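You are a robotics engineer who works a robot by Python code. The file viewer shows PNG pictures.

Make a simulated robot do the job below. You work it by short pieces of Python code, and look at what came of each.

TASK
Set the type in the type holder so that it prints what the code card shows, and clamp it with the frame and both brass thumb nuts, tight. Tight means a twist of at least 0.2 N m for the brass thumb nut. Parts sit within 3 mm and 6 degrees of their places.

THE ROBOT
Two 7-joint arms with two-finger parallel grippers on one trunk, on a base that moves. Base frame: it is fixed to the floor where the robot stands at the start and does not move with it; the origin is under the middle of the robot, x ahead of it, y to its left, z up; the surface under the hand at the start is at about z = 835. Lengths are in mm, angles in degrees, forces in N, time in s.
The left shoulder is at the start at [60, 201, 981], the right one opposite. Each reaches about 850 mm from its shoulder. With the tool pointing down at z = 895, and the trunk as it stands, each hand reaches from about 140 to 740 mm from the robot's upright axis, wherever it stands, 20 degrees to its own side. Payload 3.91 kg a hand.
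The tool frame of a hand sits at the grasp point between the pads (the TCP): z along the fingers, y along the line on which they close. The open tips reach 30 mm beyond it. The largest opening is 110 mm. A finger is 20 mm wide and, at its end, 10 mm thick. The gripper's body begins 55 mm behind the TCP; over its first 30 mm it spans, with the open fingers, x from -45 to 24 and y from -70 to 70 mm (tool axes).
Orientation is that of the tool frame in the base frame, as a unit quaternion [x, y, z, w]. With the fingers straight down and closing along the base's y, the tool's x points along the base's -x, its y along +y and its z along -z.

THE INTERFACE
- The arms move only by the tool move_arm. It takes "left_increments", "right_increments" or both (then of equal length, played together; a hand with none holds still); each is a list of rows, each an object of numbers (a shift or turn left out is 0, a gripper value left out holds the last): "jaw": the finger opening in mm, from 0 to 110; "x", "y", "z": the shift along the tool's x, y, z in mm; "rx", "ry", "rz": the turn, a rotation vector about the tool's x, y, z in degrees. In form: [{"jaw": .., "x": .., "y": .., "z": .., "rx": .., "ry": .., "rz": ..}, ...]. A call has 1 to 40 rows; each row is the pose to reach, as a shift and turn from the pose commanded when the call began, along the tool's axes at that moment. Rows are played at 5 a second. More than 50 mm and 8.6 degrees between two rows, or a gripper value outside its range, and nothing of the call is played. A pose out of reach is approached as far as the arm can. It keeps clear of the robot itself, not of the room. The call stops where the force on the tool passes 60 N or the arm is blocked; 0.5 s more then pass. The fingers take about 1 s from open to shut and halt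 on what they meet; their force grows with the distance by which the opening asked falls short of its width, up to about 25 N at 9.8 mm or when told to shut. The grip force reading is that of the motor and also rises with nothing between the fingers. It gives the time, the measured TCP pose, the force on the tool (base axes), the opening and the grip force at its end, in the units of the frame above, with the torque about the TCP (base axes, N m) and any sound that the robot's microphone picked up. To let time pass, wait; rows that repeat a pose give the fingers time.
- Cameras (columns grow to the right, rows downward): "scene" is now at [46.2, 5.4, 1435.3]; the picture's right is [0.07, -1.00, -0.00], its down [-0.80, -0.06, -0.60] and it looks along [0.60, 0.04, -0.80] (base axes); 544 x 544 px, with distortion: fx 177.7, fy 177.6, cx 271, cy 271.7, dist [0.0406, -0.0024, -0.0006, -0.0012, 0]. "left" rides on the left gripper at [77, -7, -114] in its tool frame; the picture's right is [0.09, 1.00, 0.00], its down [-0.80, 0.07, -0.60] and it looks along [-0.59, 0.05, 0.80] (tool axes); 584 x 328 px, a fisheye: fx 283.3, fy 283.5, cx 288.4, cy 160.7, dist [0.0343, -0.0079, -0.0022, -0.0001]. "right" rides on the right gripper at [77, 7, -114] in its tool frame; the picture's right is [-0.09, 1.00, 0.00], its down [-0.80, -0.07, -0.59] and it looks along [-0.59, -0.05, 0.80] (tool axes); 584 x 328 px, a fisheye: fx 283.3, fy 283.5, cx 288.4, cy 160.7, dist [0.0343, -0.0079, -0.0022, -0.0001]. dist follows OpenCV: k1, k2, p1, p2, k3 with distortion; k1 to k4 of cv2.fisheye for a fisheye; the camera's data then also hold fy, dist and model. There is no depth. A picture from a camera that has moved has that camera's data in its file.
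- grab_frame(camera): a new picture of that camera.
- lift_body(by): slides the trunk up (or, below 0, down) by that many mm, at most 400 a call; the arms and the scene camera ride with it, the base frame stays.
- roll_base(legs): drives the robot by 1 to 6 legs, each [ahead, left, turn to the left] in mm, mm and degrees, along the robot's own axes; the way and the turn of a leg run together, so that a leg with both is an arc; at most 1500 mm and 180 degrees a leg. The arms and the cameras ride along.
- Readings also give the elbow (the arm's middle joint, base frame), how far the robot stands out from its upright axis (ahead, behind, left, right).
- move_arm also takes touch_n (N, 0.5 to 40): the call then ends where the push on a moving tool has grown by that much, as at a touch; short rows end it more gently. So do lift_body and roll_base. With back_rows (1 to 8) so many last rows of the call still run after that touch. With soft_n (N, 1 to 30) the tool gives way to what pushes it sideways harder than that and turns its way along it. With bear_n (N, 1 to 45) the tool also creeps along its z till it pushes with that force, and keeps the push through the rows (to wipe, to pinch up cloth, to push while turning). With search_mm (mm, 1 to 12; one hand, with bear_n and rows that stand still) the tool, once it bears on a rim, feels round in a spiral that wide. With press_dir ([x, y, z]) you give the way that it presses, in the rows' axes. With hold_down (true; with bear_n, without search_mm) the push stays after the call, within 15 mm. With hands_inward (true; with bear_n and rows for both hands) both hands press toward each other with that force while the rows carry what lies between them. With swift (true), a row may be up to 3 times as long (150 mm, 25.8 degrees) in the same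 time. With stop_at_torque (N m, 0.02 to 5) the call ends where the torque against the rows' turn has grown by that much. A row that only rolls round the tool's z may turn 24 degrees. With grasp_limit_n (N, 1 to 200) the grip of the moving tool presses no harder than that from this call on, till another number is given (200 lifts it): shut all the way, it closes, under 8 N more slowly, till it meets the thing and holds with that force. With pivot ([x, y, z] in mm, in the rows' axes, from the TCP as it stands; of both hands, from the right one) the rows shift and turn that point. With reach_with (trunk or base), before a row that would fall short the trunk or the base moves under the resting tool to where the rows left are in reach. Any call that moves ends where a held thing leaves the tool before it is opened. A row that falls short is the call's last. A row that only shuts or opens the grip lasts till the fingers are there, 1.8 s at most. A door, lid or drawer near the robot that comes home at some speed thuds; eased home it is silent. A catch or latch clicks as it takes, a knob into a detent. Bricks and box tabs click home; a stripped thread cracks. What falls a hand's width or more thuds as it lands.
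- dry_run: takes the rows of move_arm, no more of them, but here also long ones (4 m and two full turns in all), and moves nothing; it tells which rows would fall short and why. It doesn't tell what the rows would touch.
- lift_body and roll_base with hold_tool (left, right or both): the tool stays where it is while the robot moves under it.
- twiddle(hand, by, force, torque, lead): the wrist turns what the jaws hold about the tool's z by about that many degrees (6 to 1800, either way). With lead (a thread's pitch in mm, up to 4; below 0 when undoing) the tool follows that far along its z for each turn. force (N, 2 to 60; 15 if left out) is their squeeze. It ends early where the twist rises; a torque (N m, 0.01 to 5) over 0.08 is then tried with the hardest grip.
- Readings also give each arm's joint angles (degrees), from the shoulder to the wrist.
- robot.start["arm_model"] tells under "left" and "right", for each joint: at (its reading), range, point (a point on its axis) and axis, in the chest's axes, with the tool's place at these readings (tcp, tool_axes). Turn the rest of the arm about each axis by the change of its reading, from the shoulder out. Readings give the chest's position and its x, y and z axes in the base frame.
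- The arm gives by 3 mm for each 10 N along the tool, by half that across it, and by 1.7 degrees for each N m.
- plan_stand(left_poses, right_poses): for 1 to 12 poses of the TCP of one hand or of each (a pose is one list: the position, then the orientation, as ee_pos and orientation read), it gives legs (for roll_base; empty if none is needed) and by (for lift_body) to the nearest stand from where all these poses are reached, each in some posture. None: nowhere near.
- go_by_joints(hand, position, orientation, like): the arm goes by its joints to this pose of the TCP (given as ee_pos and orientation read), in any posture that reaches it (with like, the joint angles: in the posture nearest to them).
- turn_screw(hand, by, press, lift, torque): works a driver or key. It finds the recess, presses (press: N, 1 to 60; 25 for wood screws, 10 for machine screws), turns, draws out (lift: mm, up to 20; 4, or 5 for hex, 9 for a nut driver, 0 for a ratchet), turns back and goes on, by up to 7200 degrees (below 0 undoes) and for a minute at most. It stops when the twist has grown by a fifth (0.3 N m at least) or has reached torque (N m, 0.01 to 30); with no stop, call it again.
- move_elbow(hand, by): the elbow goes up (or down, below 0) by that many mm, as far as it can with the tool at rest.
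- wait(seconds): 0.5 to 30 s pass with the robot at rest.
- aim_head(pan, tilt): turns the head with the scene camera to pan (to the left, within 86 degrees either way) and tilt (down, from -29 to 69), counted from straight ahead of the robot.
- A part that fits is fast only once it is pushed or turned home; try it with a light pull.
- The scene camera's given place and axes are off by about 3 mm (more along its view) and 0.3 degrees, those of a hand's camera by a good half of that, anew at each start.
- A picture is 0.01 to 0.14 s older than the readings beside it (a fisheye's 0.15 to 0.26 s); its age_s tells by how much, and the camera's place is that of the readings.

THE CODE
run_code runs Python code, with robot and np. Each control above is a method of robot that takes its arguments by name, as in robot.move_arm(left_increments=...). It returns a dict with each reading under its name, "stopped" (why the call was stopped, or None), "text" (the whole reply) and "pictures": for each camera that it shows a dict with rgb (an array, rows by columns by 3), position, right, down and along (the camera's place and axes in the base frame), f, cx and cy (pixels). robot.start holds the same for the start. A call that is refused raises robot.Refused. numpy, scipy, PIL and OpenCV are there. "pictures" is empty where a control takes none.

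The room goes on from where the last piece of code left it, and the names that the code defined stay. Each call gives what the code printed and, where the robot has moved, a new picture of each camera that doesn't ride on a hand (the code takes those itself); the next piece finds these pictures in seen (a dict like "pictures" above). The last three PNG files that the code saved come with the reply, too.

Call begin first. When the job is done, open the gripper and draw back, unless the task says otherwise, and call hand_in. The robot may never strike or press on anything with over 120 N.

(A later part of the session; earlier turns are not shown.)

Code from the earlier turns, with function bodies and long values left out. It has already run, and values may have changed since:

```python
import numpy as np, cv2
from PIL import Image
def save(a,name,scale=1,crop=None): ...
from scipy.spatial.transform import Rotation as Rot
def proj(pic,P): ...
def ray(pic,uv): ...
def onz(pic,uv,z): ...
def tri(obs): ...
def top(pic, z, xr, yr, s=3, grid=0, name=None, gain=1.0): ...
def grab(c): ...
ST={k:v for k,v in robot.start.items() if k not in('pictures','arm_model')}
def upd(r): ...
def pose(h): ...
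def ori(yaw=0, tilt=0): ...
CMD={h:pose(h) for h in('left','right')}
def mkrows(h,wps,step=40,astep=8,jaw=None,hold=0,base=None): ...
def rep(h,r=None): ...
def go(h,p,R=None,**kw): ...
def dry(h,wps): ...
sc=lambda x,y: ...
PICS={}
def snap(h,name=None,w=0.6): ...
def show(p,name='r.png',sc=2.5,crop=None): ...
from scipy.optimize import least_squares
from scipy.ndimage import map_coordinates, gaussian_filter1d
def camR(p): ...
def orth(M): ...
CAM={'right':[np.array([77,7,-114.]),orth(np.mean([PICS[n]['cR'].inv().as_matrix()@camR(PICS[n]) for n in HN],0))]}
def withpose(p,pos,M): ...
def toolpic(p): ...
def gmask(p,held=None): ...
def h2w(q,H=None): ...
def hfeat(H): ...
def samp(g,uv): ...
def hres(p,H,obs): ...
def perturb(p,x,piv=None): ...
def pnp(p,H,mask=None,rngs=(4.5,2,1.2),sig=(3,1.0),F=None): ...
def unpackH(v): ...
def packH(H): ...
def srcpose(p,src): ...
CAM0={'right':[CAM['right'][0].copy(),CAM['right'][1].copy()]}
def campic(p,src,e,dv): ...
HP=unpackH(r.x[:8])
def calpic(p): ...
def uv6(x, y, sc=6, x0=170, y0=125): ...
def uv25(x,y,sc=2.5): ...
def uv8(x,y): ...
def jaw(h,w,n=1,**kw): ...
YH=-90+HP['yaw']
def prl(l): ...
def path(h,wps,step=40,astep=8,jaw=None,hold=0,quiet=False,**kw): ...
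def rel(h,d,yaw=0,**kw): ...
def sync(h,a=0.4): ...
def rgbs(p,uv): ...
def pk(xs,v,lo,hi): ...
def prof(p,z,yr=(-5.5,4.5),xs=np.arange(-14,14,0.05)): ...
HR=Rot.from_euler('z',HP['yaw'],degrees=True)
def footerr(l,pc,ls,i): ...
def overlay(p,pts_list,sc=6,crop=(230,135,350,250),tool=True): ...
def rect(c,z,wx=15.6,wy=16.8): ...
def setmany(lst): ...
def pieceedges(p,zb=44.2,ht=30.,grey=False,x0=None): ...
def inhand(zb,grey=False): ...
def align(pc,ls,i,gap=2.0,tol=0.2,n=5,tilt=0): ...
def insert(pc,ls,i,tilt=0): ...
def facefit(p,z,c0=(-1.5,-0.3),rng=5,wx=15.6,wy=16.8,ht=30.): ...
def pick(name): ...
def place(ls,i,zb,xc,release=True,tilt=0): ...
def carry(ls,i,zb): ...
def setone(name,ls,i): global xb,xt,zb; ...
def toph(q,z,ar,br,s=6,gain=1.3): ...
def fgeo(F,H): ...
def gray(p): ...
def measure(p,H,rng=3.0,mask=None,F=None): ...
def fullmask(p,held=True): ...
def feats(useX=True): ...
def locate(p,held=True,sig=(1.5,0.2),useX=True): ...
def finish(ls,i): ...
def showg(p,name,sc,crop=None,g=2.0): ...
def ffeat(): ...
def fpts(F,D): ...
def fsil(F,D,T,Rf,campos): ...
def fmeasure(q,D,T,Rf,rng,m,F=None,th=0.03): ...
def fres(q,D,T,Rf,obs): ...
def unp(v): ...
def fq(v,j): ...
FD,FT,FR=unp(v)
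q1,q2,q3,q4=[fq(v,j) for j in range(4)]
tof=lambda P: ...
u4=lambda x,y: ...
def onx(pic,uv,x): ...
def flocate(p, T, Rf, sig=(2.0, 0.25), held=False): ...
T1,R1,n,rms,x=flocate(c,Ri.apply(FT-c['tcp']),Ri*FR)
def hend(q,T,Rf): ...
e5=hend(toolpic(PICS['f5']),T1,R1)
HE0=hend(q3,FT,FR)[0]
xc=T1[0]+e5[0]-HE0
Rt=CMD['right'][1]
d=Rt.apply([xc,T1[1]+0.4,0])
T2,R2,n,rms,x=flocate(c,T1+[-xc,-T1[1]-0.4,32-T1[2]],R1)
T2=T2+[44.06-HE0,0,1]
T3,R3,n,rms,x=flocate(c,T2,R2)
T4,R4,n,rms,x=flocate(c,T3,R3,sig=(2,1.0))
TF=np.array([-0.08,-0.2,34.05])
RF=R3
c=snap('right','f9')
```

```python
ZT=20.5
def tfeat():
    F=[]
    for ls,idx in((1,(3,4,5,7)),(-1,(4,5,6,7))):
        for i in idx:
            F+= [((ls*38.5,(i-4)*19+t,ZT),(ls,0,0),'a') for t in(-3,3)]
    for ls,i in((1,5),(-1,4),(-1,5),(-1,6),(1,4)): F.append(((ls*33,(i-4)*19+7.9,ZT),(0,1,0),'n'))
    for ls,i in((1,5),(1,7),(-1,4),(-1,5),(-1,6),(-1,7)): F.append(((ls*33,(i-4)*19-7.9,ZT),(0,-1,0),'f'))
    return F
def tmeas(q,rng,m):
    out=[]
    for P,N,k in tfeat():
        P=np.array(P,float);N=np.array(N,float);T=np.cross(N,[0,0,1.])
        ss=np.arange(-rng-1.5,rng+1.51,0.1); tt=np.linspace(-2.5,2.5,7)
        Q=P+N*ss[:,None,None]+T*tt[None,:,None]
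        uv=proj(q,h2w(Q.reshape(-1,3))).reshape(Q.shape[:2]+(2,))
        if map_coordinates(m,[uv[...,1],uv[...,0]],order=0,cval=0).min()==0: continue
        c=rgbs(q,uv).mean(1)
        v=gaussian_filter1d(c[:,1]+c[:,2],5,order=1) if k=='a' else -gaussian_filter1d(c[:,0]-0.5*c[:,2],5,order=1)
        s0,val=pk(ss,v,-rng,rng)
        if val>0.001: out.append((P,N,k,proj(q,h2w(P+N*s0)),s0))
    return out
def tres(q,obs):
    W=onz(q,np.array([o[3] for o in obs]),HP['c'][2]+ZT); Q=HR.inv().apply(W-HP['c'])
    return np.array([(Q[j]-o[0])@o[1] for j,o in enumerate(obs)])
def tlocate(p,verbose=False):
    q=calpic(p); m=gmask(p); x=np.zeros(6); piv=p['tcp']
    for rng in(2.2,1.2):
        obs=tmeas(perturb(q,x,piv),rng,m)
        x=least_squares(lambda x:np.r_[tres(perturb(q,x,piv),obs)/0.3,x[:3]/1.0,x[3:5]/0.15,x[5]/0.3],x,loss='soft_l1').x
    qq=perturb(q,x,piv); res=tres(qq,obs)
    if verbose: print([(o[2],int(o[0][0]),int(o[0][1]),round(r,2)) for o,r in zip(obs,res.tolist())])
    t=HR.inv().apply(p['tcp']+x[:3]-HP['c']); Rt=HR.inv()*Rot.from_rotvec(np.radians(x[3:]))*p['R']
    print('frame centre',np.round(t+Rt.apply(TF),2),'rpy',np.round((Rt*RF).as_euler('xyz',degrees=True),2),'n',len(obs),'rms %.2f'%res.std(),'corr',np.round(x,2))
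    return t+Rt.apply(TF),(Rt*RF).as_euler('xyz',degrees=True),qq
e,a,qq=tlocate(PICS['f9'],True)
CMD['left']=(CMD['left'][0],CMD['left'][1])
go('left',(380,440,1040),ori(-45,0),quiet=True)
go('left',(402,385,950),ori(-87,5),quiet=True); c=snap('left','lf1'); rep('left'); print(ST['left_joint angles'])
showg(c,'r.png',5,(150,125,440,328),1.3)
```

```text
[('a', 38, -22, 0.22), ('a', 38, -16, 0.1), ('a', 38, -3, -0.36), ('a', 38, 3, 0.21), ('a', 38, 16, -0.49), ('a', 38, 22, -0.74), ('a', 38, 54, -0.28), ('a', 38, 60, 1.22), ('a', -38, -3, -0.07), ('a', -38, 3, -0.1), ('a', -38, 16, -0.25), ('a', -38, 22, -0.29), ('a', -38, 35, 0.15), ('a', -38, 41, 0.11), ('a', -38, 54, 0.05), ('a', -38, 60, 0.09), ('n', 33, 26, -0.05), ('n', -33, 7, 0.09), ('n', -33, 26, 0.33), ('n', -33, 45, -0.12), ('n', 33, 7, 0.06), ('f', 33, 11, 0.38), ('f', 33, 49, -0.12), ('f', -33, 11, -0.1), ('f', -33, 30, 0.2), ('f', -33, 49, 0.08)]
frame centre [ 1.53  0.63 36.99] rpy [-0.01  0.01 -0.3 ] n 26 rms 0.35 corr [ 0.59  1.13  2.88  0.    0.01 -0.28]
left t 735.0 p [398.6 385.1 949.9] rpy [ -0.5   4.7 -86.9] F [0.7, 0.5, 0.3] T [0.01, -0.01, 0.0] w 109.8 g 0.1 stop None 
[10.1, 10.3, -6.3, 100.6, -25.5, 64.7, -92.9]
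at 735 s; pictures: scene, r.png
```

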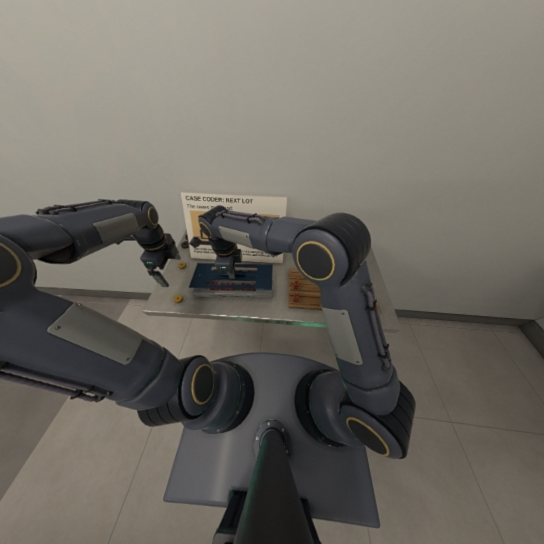

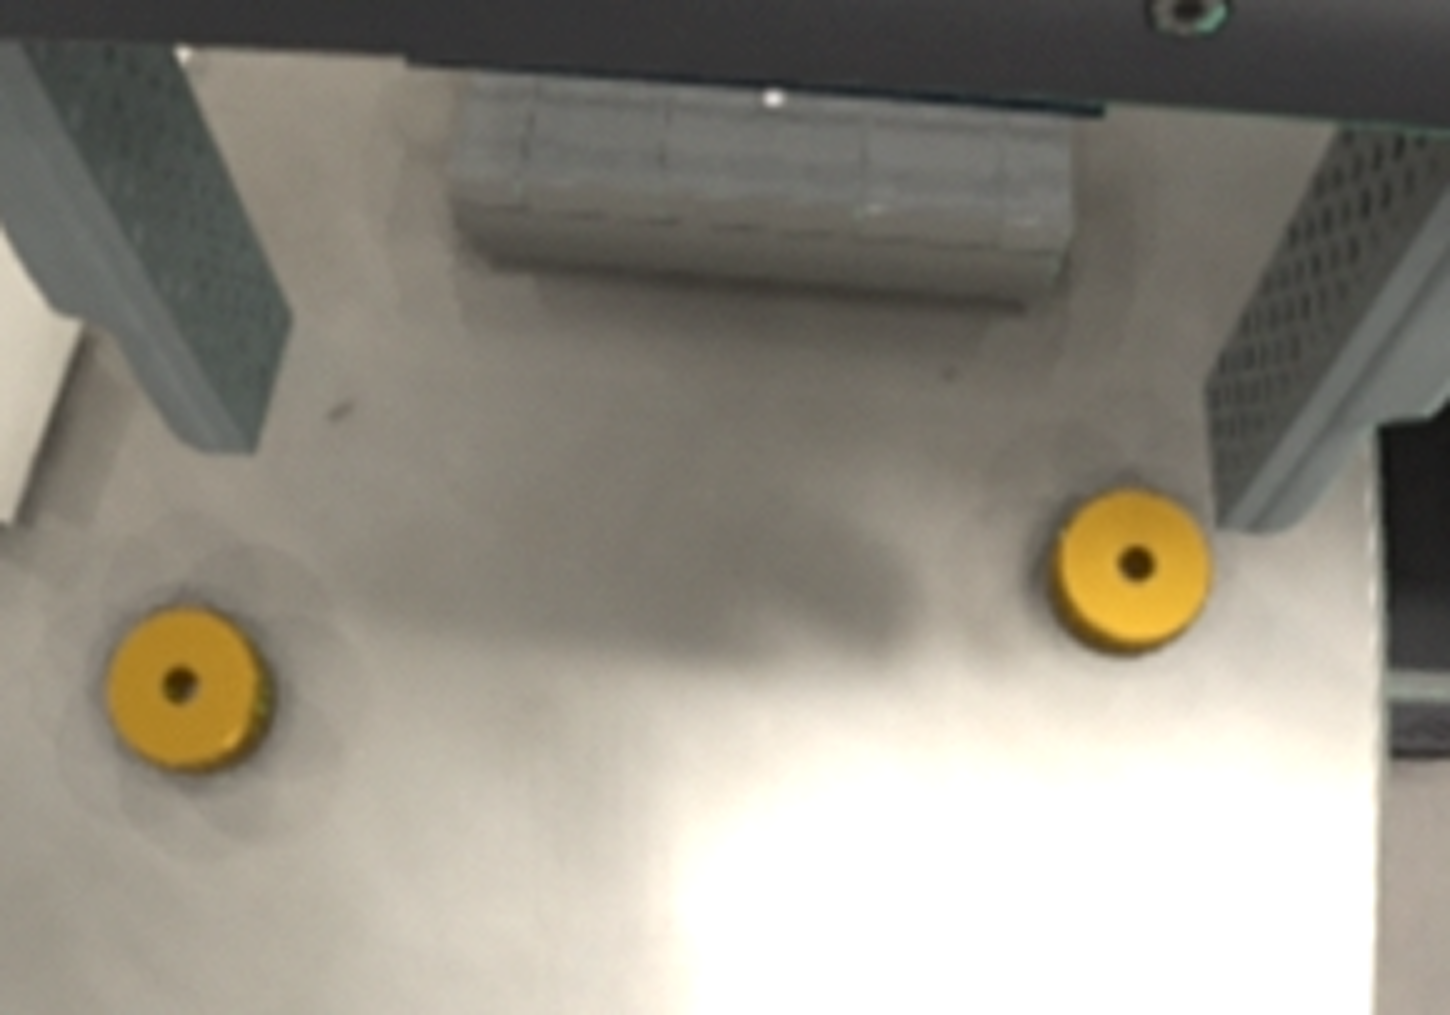

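```python
rel('right',HR.apply([-1.2,0,-7.5]),yaw=0.2,step=2,touch_n=3)
go('left',(402,372,940),ori(-87,-8),quiet=True); cl=snap('left','lf2'); rep('left')
c=snap('right','f10'); rep('right'); print(HR.inv().apply(c['tcp']-HP['c']))
e,a,qq=tlocate(c,True)
showg(c,'r.png',6,(170,125,420,328),1.5)
showg(cl,'l.png',6,(180,125,420,280),1.3)
```

```text
right t 736.3 p [411.3 177.1 925.5] rpy [ -0.   -0.2 -87.2] F [-0.1, -0.5, -2.6] T [0.06, 0.0, 0.02] w 11.9 g 25.4 stop None 
left t 737.6 p [399.8 372.4 942.1] rpy [ -0.4  -7.9 -86.9] F [0.0, 0.3, 1.0] T [0.0, -0.02, 0.03] w 109.8 g 0.1 stop None 
right t 738.2 p [411.4 177.1 925.7] rpy [  0.1  -0.1 -87.2] F [0.9, 0.0, -2.9] T [0.02, -0.03, 0.02] w 11.9 g 25.2 stop None 
[ 1.11136355  1.04735933 62.75709453]
[('a', 38, -22, 0.48), ('a', 38, -16, 0.17), ('a', 38, -3, 0.13), ('a', 38, 3, 0.3), ('a', 38, 16, -0.57), ('a', 38, 22, -0.17), ('a', 38, 54, -0.81), ('a', 38, 60, -0.95), ('a', -38, -3, -0.08), ('a', -38, 3, -0.14), ('a', -38, 16, -0.28), ('a', -38, 22, -0.3), ('a', -38, 35, 0.13), ('a', -38, 41, 0.09), ('a', -38, 54, 0.09), ('a', -38, 60, 0.06), ('n', 33, 26, -0.17), ('n', -33, 7, 0.31), ('n', -33, 26, 0.38), ('n', -33, 45, 0.05), ('n', 33, 7, -0.5), ('f', 33, 11, 0.55), ('f', 33, 49, -0.04), ('f', -33, 11, -0.14), ('f', -33, 30, 0.13), ('f', -33, 49, -0.12)]
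frame centre [ 0.45  1.17 29.96] rpy [ 0.02  0.11 -0.43] n 26 rms 0.36 corr [-0.46  0.21  1.25  0.03  0.11 -0.41]
at 738 s; pictures: scene, r.png, l.png
```

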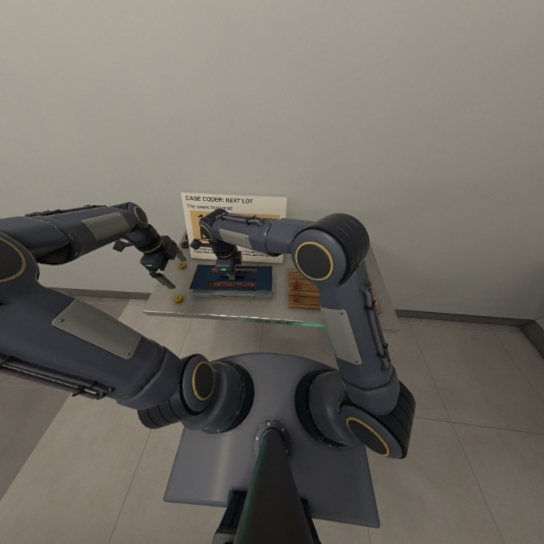

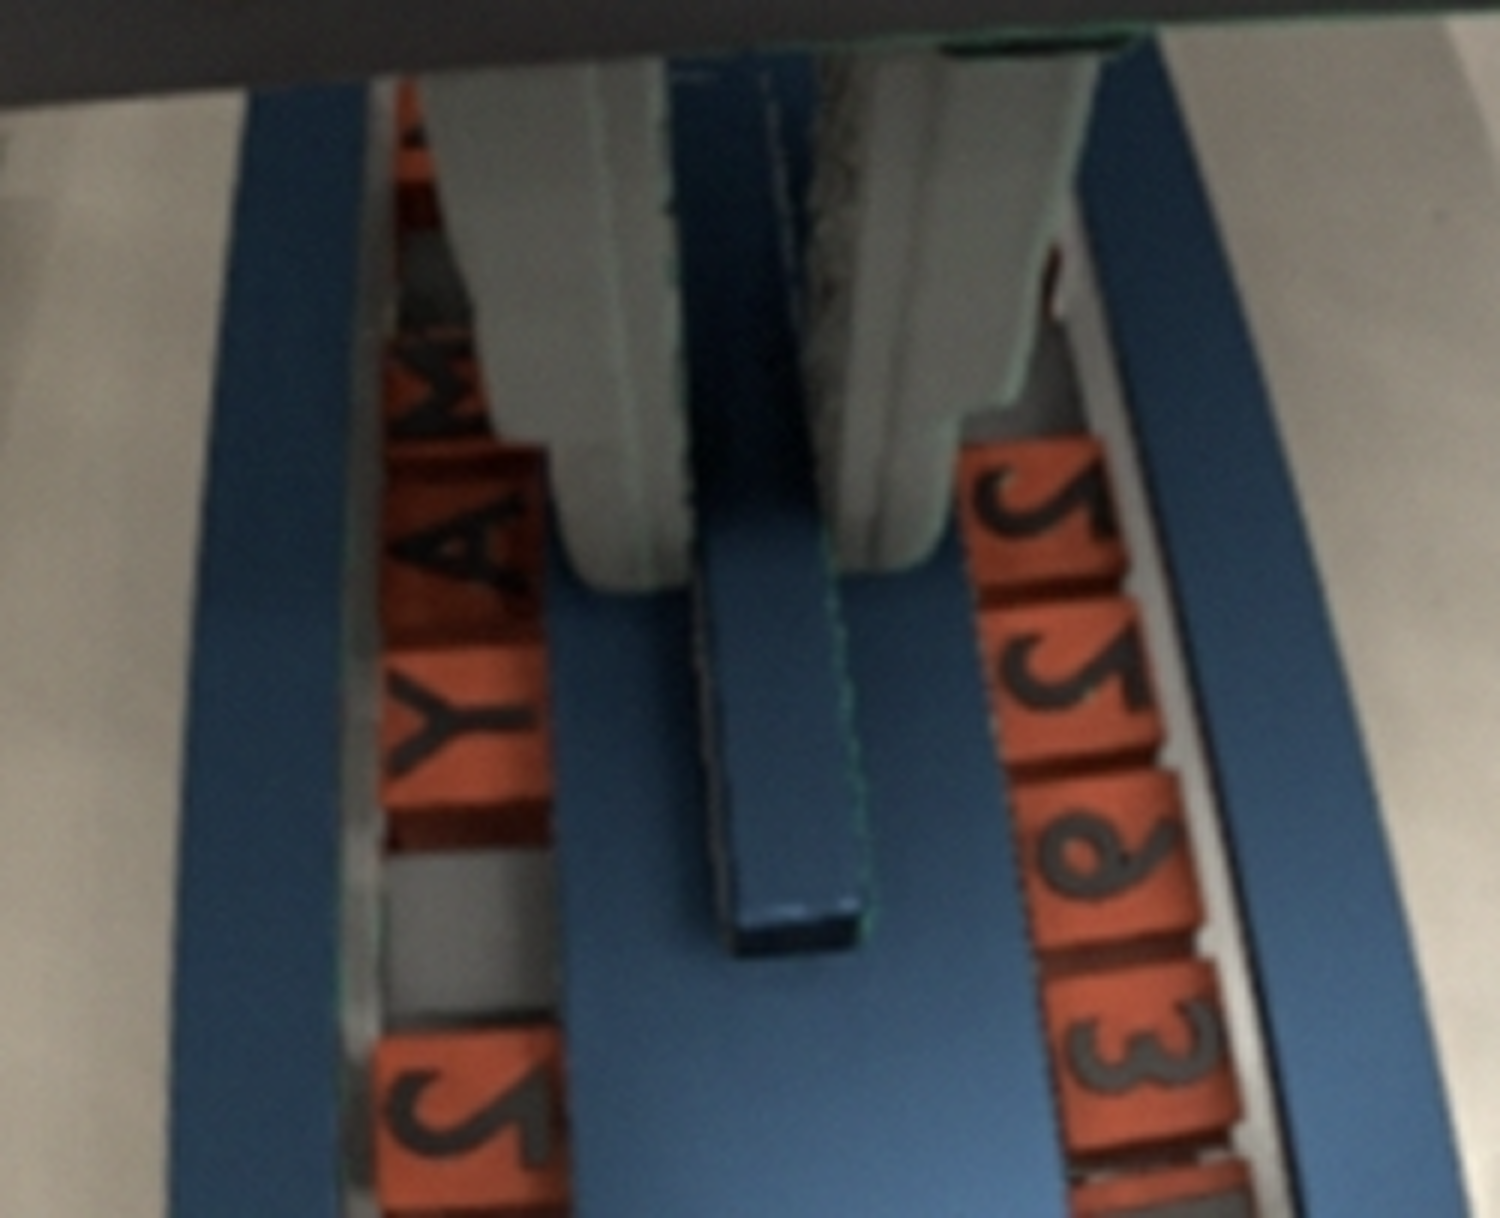

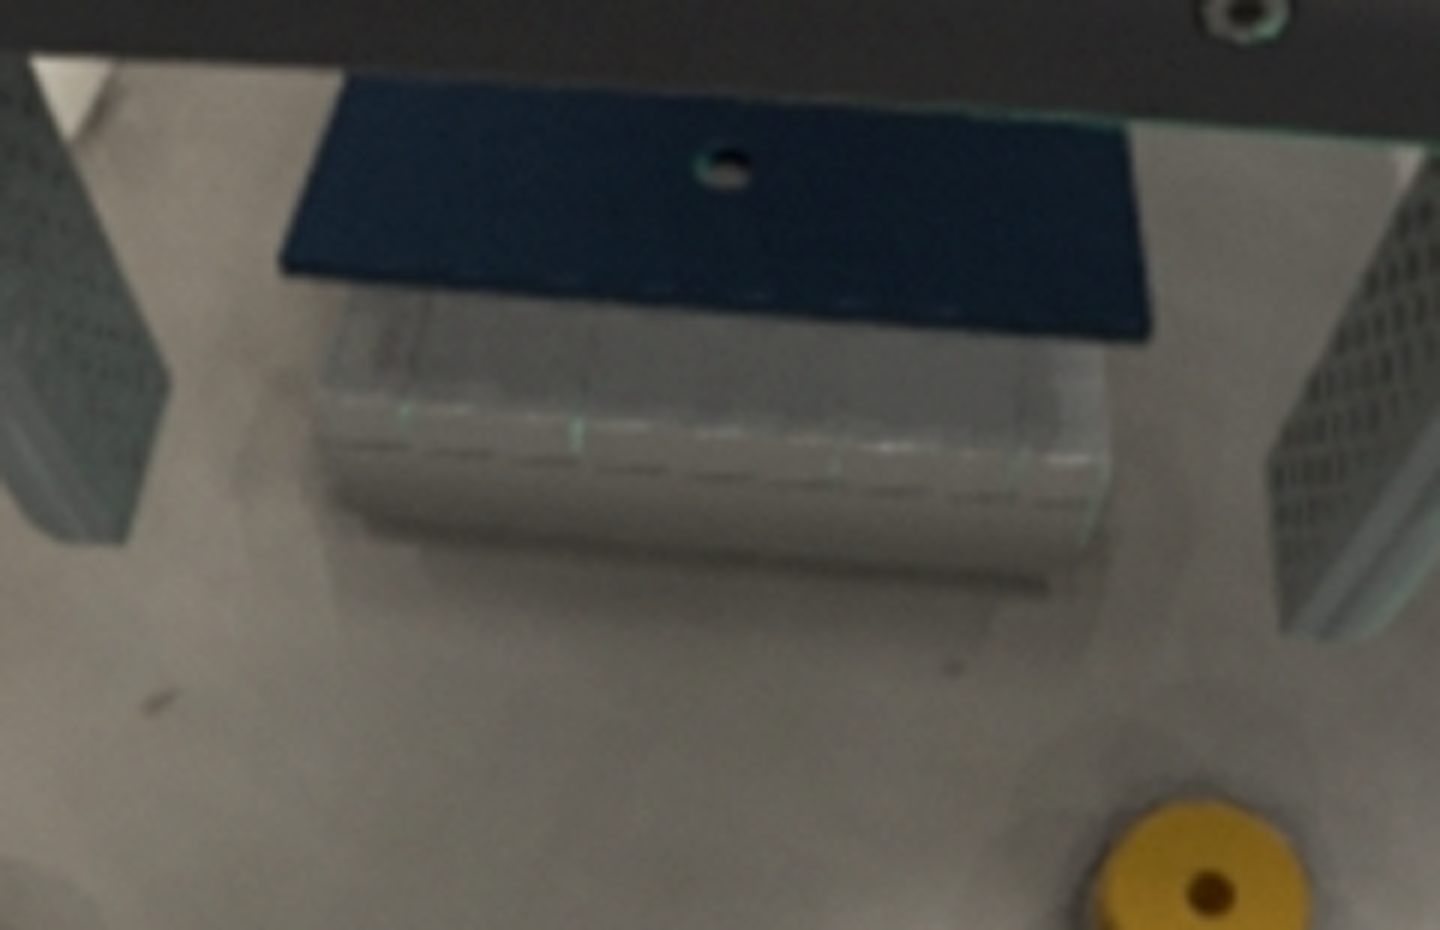

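```python
ul=lambda x,y:uv6(x,y,6,180,125)
toh=lambda P:np.round(HR.inv().apply(np.array(P)-HP['c']),2)
q=PICS['lf2']; z0=HP['c'][2]
print('holder',toh(onz(q,[ul(320,391),ul(1108,461),ul(577,416),ul(836,440)],z0)).tolist())
for zf in(24.5,26): print('frame',toh(onz(q,[ul(280,274),ul(1152,343)],z0+zf)).tolist(),toh(onz(q,[ul(727,167)],z0+zf+3)).tolist())
print(toh(q['position']))
```

```text
holder [[52.92, 144.52, 0.0], [-55.96, 145.12, 0.0], [16.71, 144.66, 0.0], [-18.58, 145.02, 0.0]]
frame [[54.45, 145.58, 24.5], [-56.63, 145.18, 24.5]] [[-1.06, 122.48, 27.5]]
frame [[53.84, 146.95, 26.0], [-56.18, 146.55, 26.0]] [[-1.14, 124.1, 29.0]]
[ -8.88 287.83 180.66]
at 738 s; pictures: none, as the robot has not moved
```

```python
rel('right',HR.apply([-0.3,-0.9,-3]),step=1.5,touch_n=3)
c=snap('right'); e,a,qq=tlocate(c)
r=rel('right',[0,0,-6.5],step=1,touch_n=3)
c=snap('right','f11'); rep('right'); print(toh(c['tcp'])); e,a,qq=tlocate(c)
cl=snap('left','lf3',w=0)
showg(c,'r.png',6,(170,125,420,328),1.5)
showg(cl,'l.png',6,(180,125,420,280),1.3)
```

```text
right t 739.1 p [409.2 176.5 920.7] rpy [  0.1  -0.1 -87.2] F [0.1, -0.5, -3.5] T [0.0, -0.01, 0.02] w 11.9 g 24.1 stop None 
frame centre [ 0.28 -0.21 25.29] rpy [-0.09  0.   -0.09] n 26 rms 0.48 corr [ 1.57 -0.42  1.38 -0.07 -0.   -0.07]
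right t 741.4 p [410.3 174.8 914.1] rpy [ -0.   -0.2 -87.2] F [0.0, -0.1, -1.7] T [0.01, -0.01, -0.03] w 11.9 g 24.5 stop None 
right t 742.0 p [410.3 174.9 914.2] rpy [  0.1  -0.1 -87.2] F [-0.8, 0.0, -2.7] T [0.0, -0.03, -0.04] w 11.9 g 25.1 stop None 
[-0.09 -1.1  51.26]
frame centre [ 1.07 -0.92 17.56] rpy [-0.01  0.   -0.13] n 26 rms 0.19 corr [ 1.3   0.37  0.35  0.01  0.   -0.11]
at 742 s; pictures: scene, r.png, l.png
```

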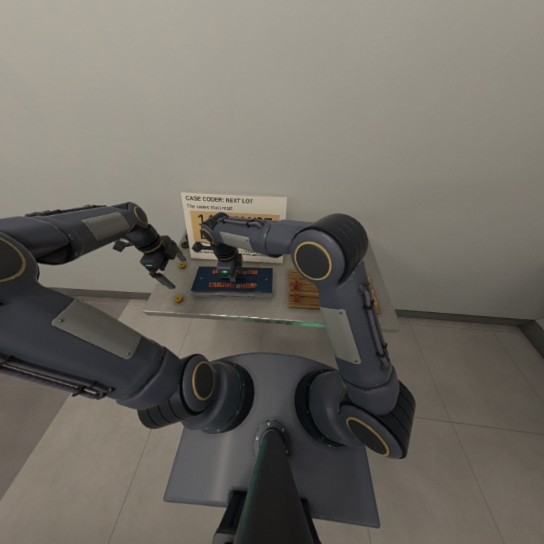

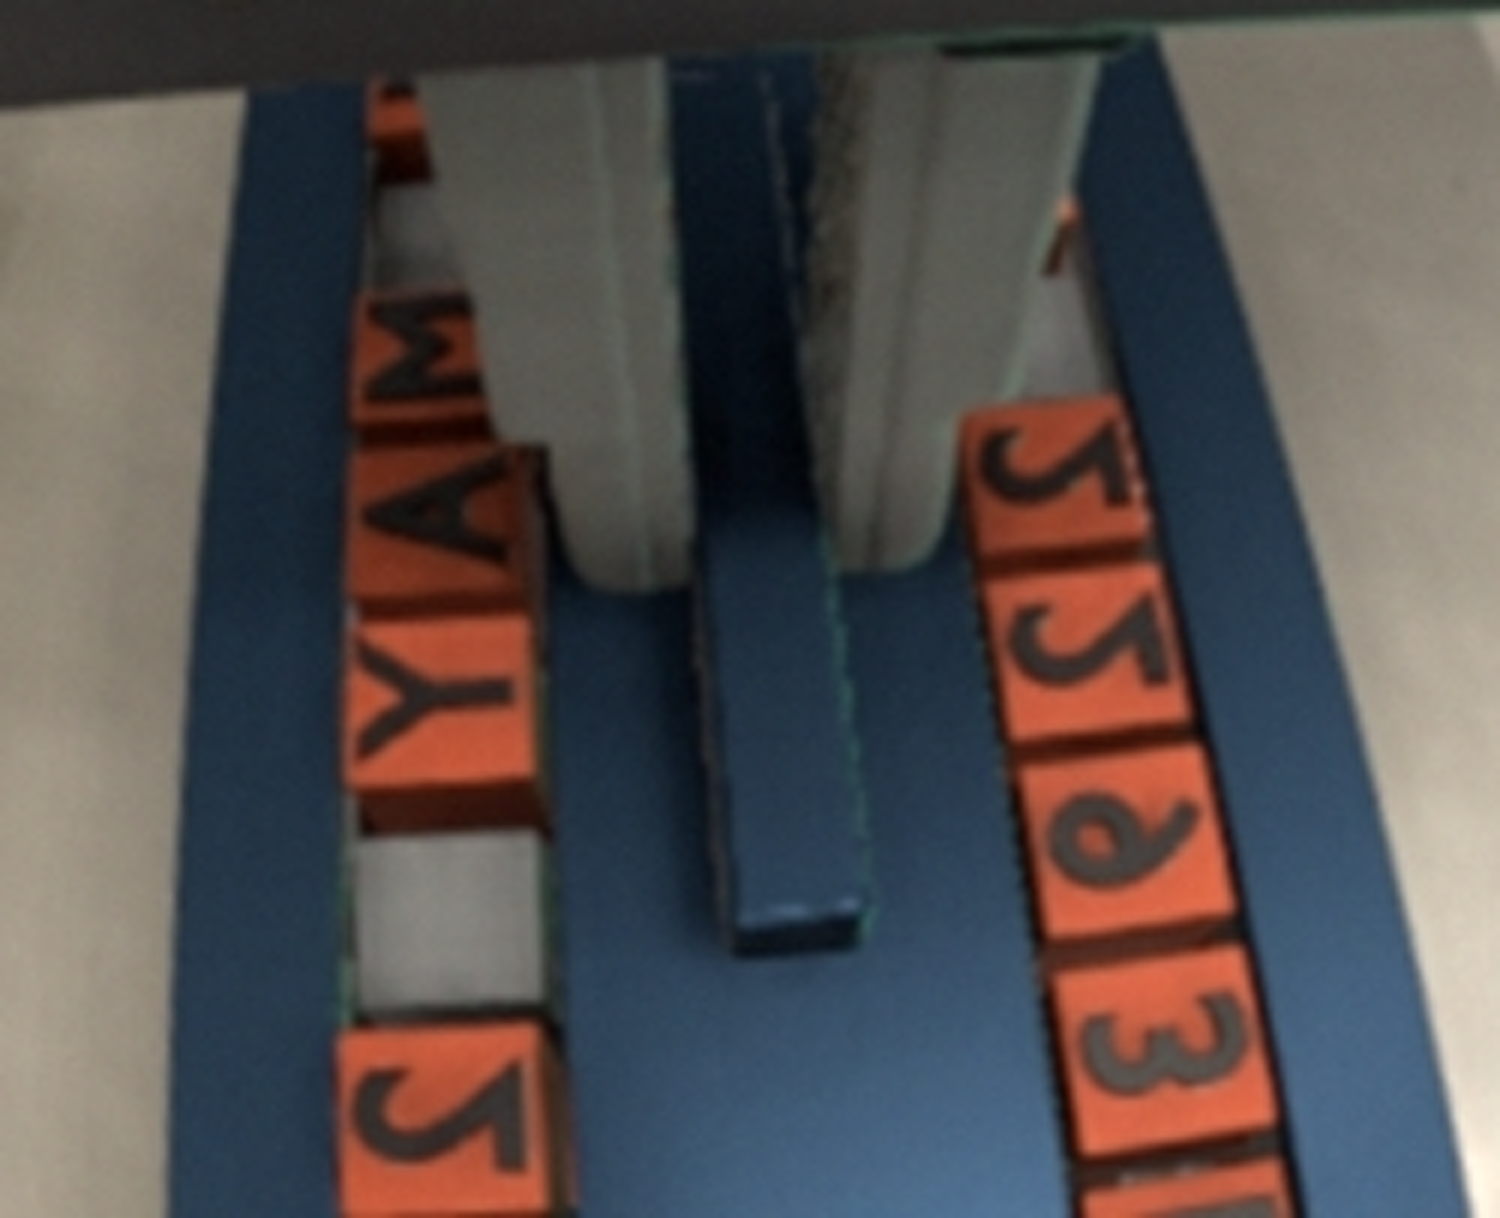

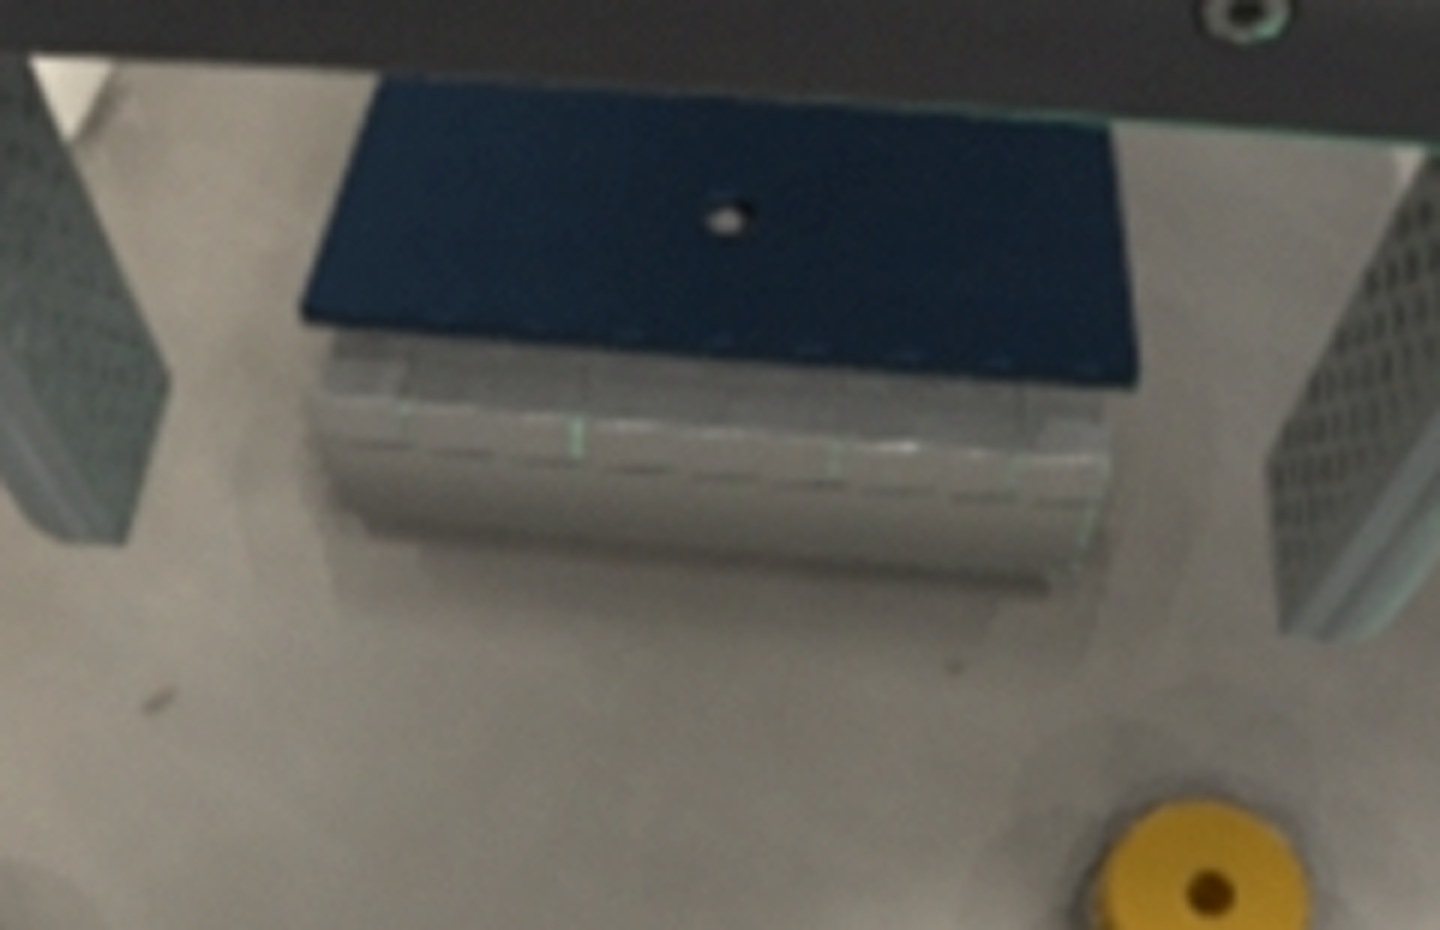

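```python
r=rel('right',[0,0,-18],step=1,touch_n=5)
c=snap('right','f12'); rep('right'); print(toh(c['tcp']), ST['right_mean force'])
cl=snap('left','lf4',w=0)
showg(c,'r.png',6,(170,125,420,328),1.5)
showg(cl,'l.png',6,(180,125,420,280),1.3)
```

```text
right t 746.2 p [410.5 177.2 899. ] rpy [ -0.1   0.1 -87.4] F [-0.6, -0.2, -2.8] T [0.02, 0.01, -0.06] w 11.9 g 25.2 stop stopped in row 18 (right hand): the force on the tool changed by as much as was asked; the commanded pose now lies on the row's line, as far along as the tool got 
right t 746.8 p [410.5 177.3 899.1] rpy [ -0.1   0.1 -87.4] F [-1.0, 0.1, -2.3] T [0.01, 0.0, -0.02] w 11.9 g 24.9 stop None 
[ 0.22  1.29 36.16] [0.08, 0.14, -2.67]
at 747 s; pictures: scene, r.png, l.png
```

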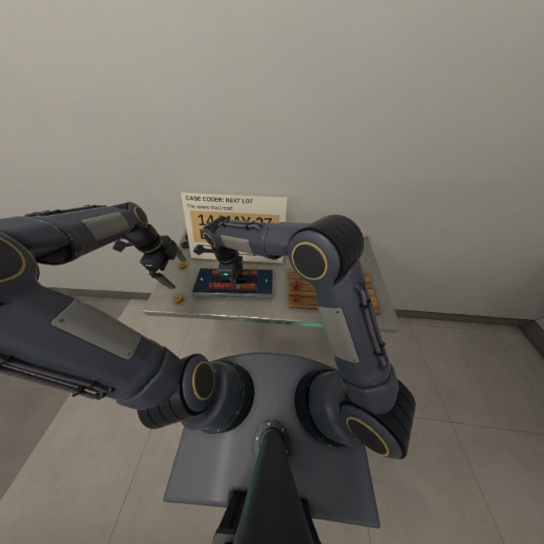

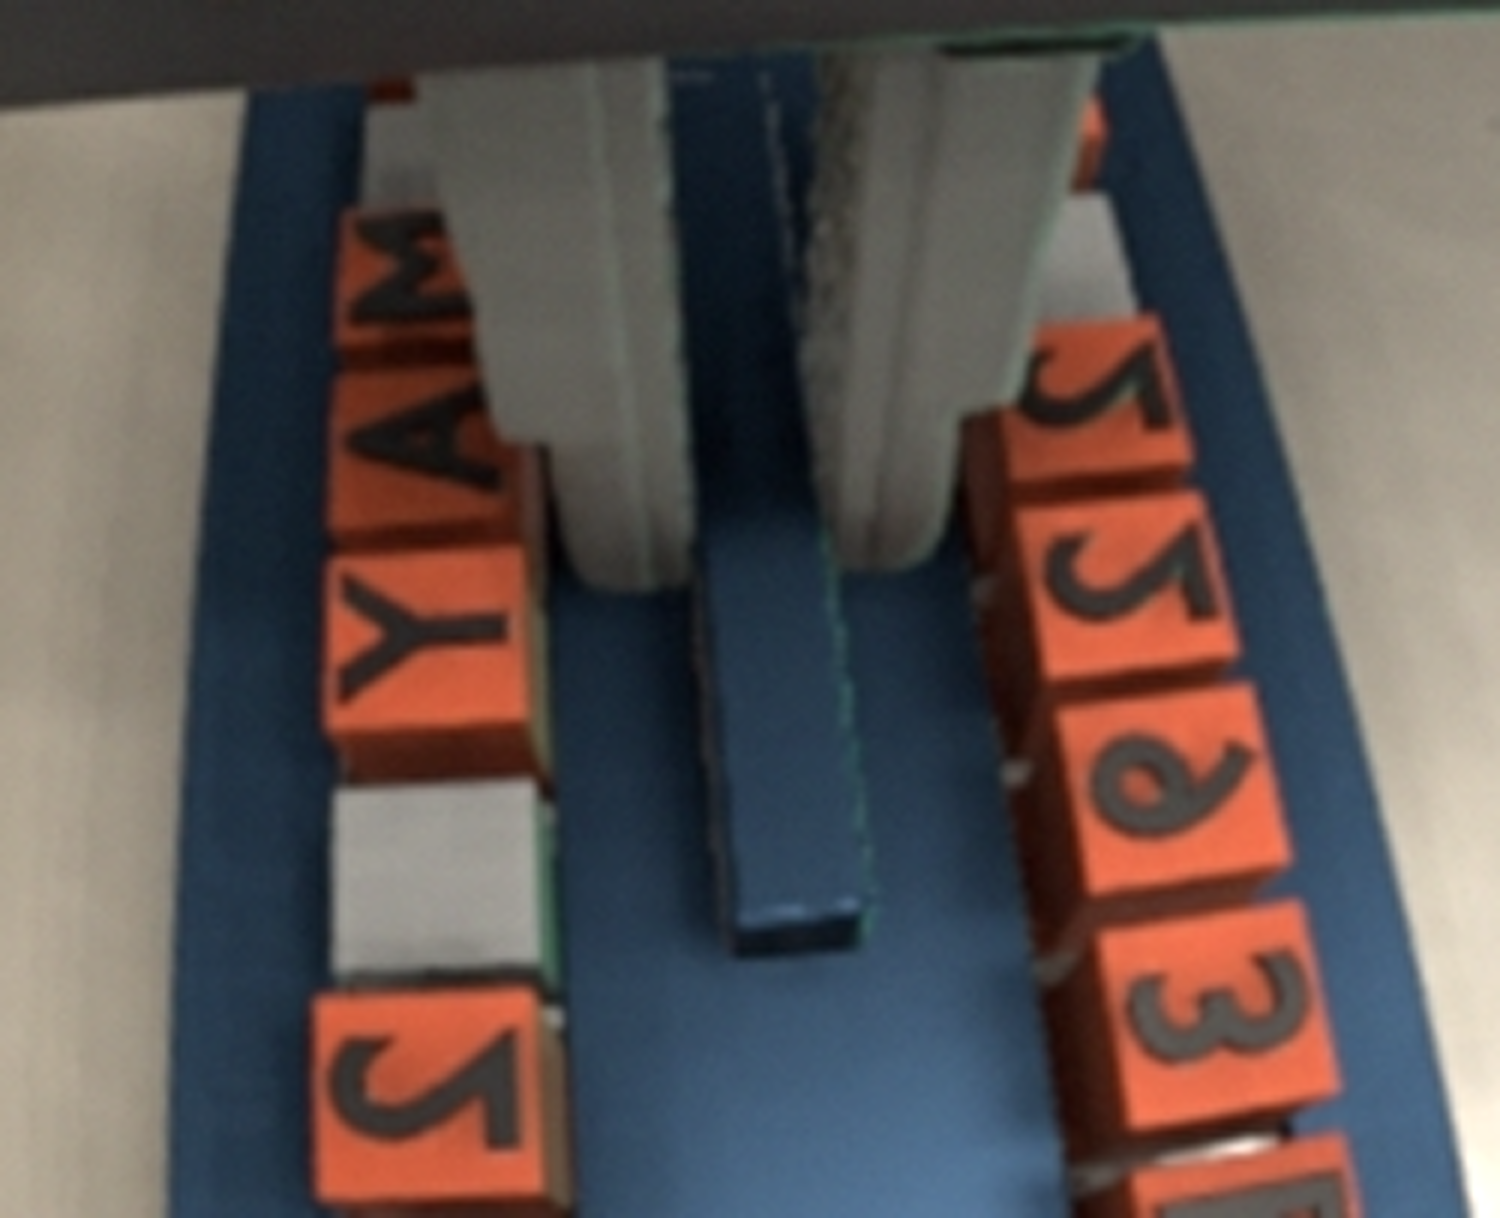

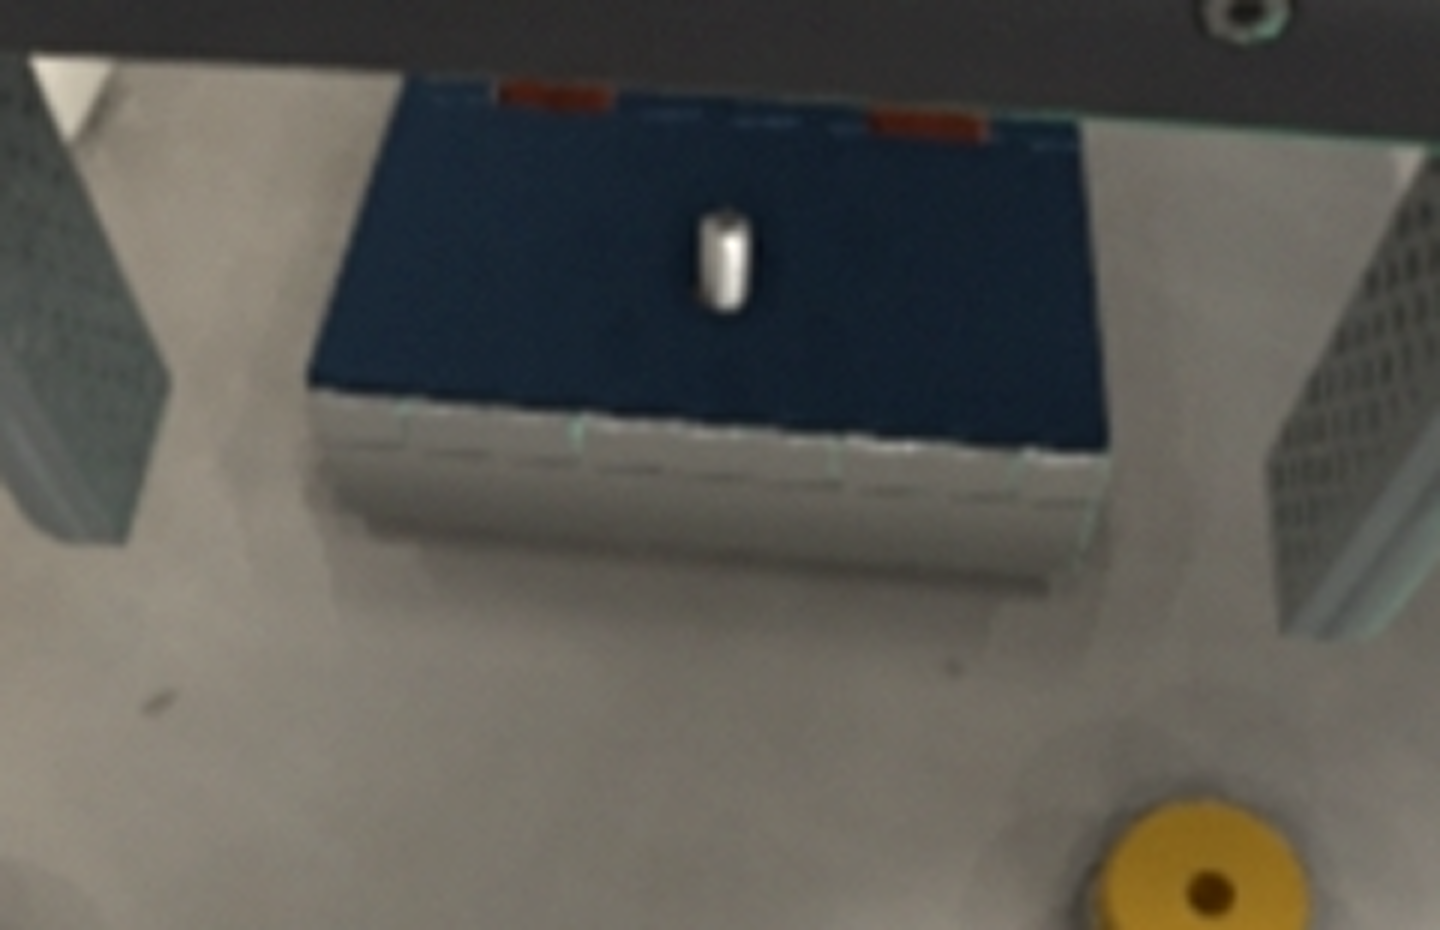

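```python
jaw('right',17,2); rep('right')
r=rel('right',[0,0,30],step=4,touch_n=4); rel('right',[0,0,40],quiet=True)
path('right',[((400,0,1000),None),((380,-220,1030),ori(0,0))],jaw=60,quiet=True)
LV=[('n0',(402,385,935),ori(-87,0)),('n1',(340,372,905),ori(-87,0)),('n2',(340,372,905),ori(0,0)),('n3',(345,372,905),ori(87,0)),('n4',(402,385,935),ori(87,0)),('n5',(450,398,915),ori(60,0)),('n6',(455,398,905),ori(0,0)),('n7',(455,398,915),ori(-60,0)),('n8',(390,380,950),ori(0,10))]
print(dry('left',[(p,R_) for n,p,R_ in LV]))
for n in('lf1','lf2'): print(n)
u5=lambda x,y:uv6(x,y,5,150,125)
print(onz(PICS['lf1'],[u5(180,685),u5(1136,563)],845))
```

```text
right t 747.8 p [410.4 177.1 898.9] rpy [ -0.1  -0.1 -87.4] F [0.3, 0.7, -0.3] T [0.0, -0.02, -0.03] w 16.6 g 0.0 stop None 
right t 749.9 p [411.2 176.3 930.2] rpy [ -0.1   0.1 -87.4] F [-0.2, -0.3, 0.1] T [0.02, 0.02, 0.02] w 16.6 g 0.1 stop None 
every row is in reach
lf1
lf2
[[485.52865237 418.81625567 845.        ]
 [329.6749287  373.27357624 845.        ]]
at 755 s; pictures: scene
```

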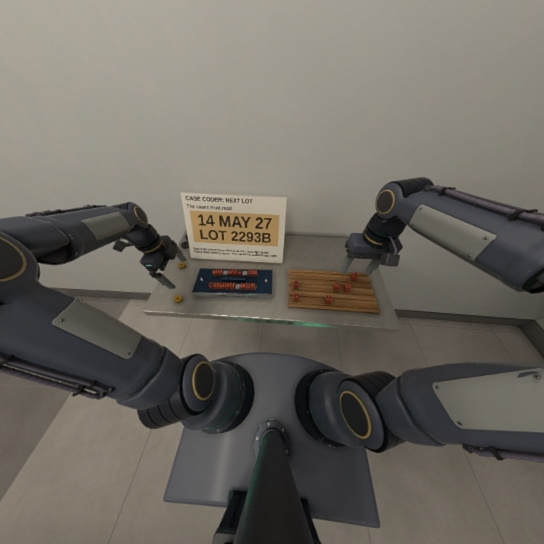

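```python
LV=[('n0',(402,390,935),ori(-87,0)),('n1',(330,373,912),ori(-87,0)),('n2',(330,373,912),ori(0,0)),('n3',(330,373,912),ori(87,0)),('n4',(402,390,935),ori(87,0)),('n5',(478,419,915),ori(70,0)),('n6',(478,419,905),ori(0,0)),('n7',(478,419,915),ori(-70,0)),('n8',(395,385,965),ori(0,10))]
for n,p,R_ in LV:
    go('left',p,R_,hold=1,jaw=70,quiet=True); c=snap('left',n); c['cp']=np.array(p,float); c['cR']=R_
    print(n,c['tcp'],ST['left_joint angles'])
CAM0['left']=[np.array([77,-7,-114.]),orth(np.mean([PICS[n]['R'].inv().as_matrix()@camR(PICS[n]) for n,_,_ in LV],0))]
CAM['left']=[CAM0['left'][0].copy(),CAM0['left'][1].copy()]
NUT={'A':np.array([330,373,845.]),'B':np.array([485.5,419,845.])}
ims=[]
for n,_,_ in LV:
    q=calpic(PICS[n])
    for k,P in NUT.items():
        uv=proj(q,P)
        if 20<uv[0]<564 and 10<uv[1]<200:
            ims.append(top(q,845,(P[0]-22,P[0]+22),(P[1]-22,P[1]+22),6)[:264,:264]); cv2.putText(ims[-1],n+k,(5,20),0,0.6,(255,0,0),2)
while len(ims)%5: ims.append(ims[0]*0)
Image.fromarray(np.vstack([np.hstack(ims[i:i+5]) for i in range(0,len(ims),5)])).save('t.png')
showg(PICS['n2'],'l.png',6,(180,125,420,300),1.0)
```

```text
n0 [399.2 389.  936.1] [13.7, 11.8, -7.1, 99.9, -19.5, 62.5, -99.2]
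n1 [325.6 372.6 911.7] [14.9, 2.7, -8.4, 116.0, -22.0, 55.3, -98.5]
n2 [326.4 372.8 912.9] [12.5, 2.5, -11.0, 116.1, -21.9, 55.2, -11.8]
n3 [326.5 373.3 913.9] [9.9, 2.6, -13.5, 116.0, -21.8, 55.4, 75.3]
n4 [398.8 391.9 937. ] [9.4, 12.0, -12.5, 99.7, -18.2, 62.4, 73.3]
n5 [474.3 417.8 914.2] [13.9, 25.8, -9.8, 83.1, -15.8, 64.6, 53.8]
n6 [474.8 418.7 904.8] [22.6, 26.4, 2.2, 83.5, -22.2, 64.9, -11.8]
n7 [474.6 418.7 916. ] [30.4, 26.2, 14.2, 82.8, -27.8, 67.9, -78.2]
n8 [391.7 384.6 966. ] [20.8, 14.3, 5.4, 92.3, -23.6, 79.5, -8.2]
at 777 s; pictures: scene, t.png, l.png
```

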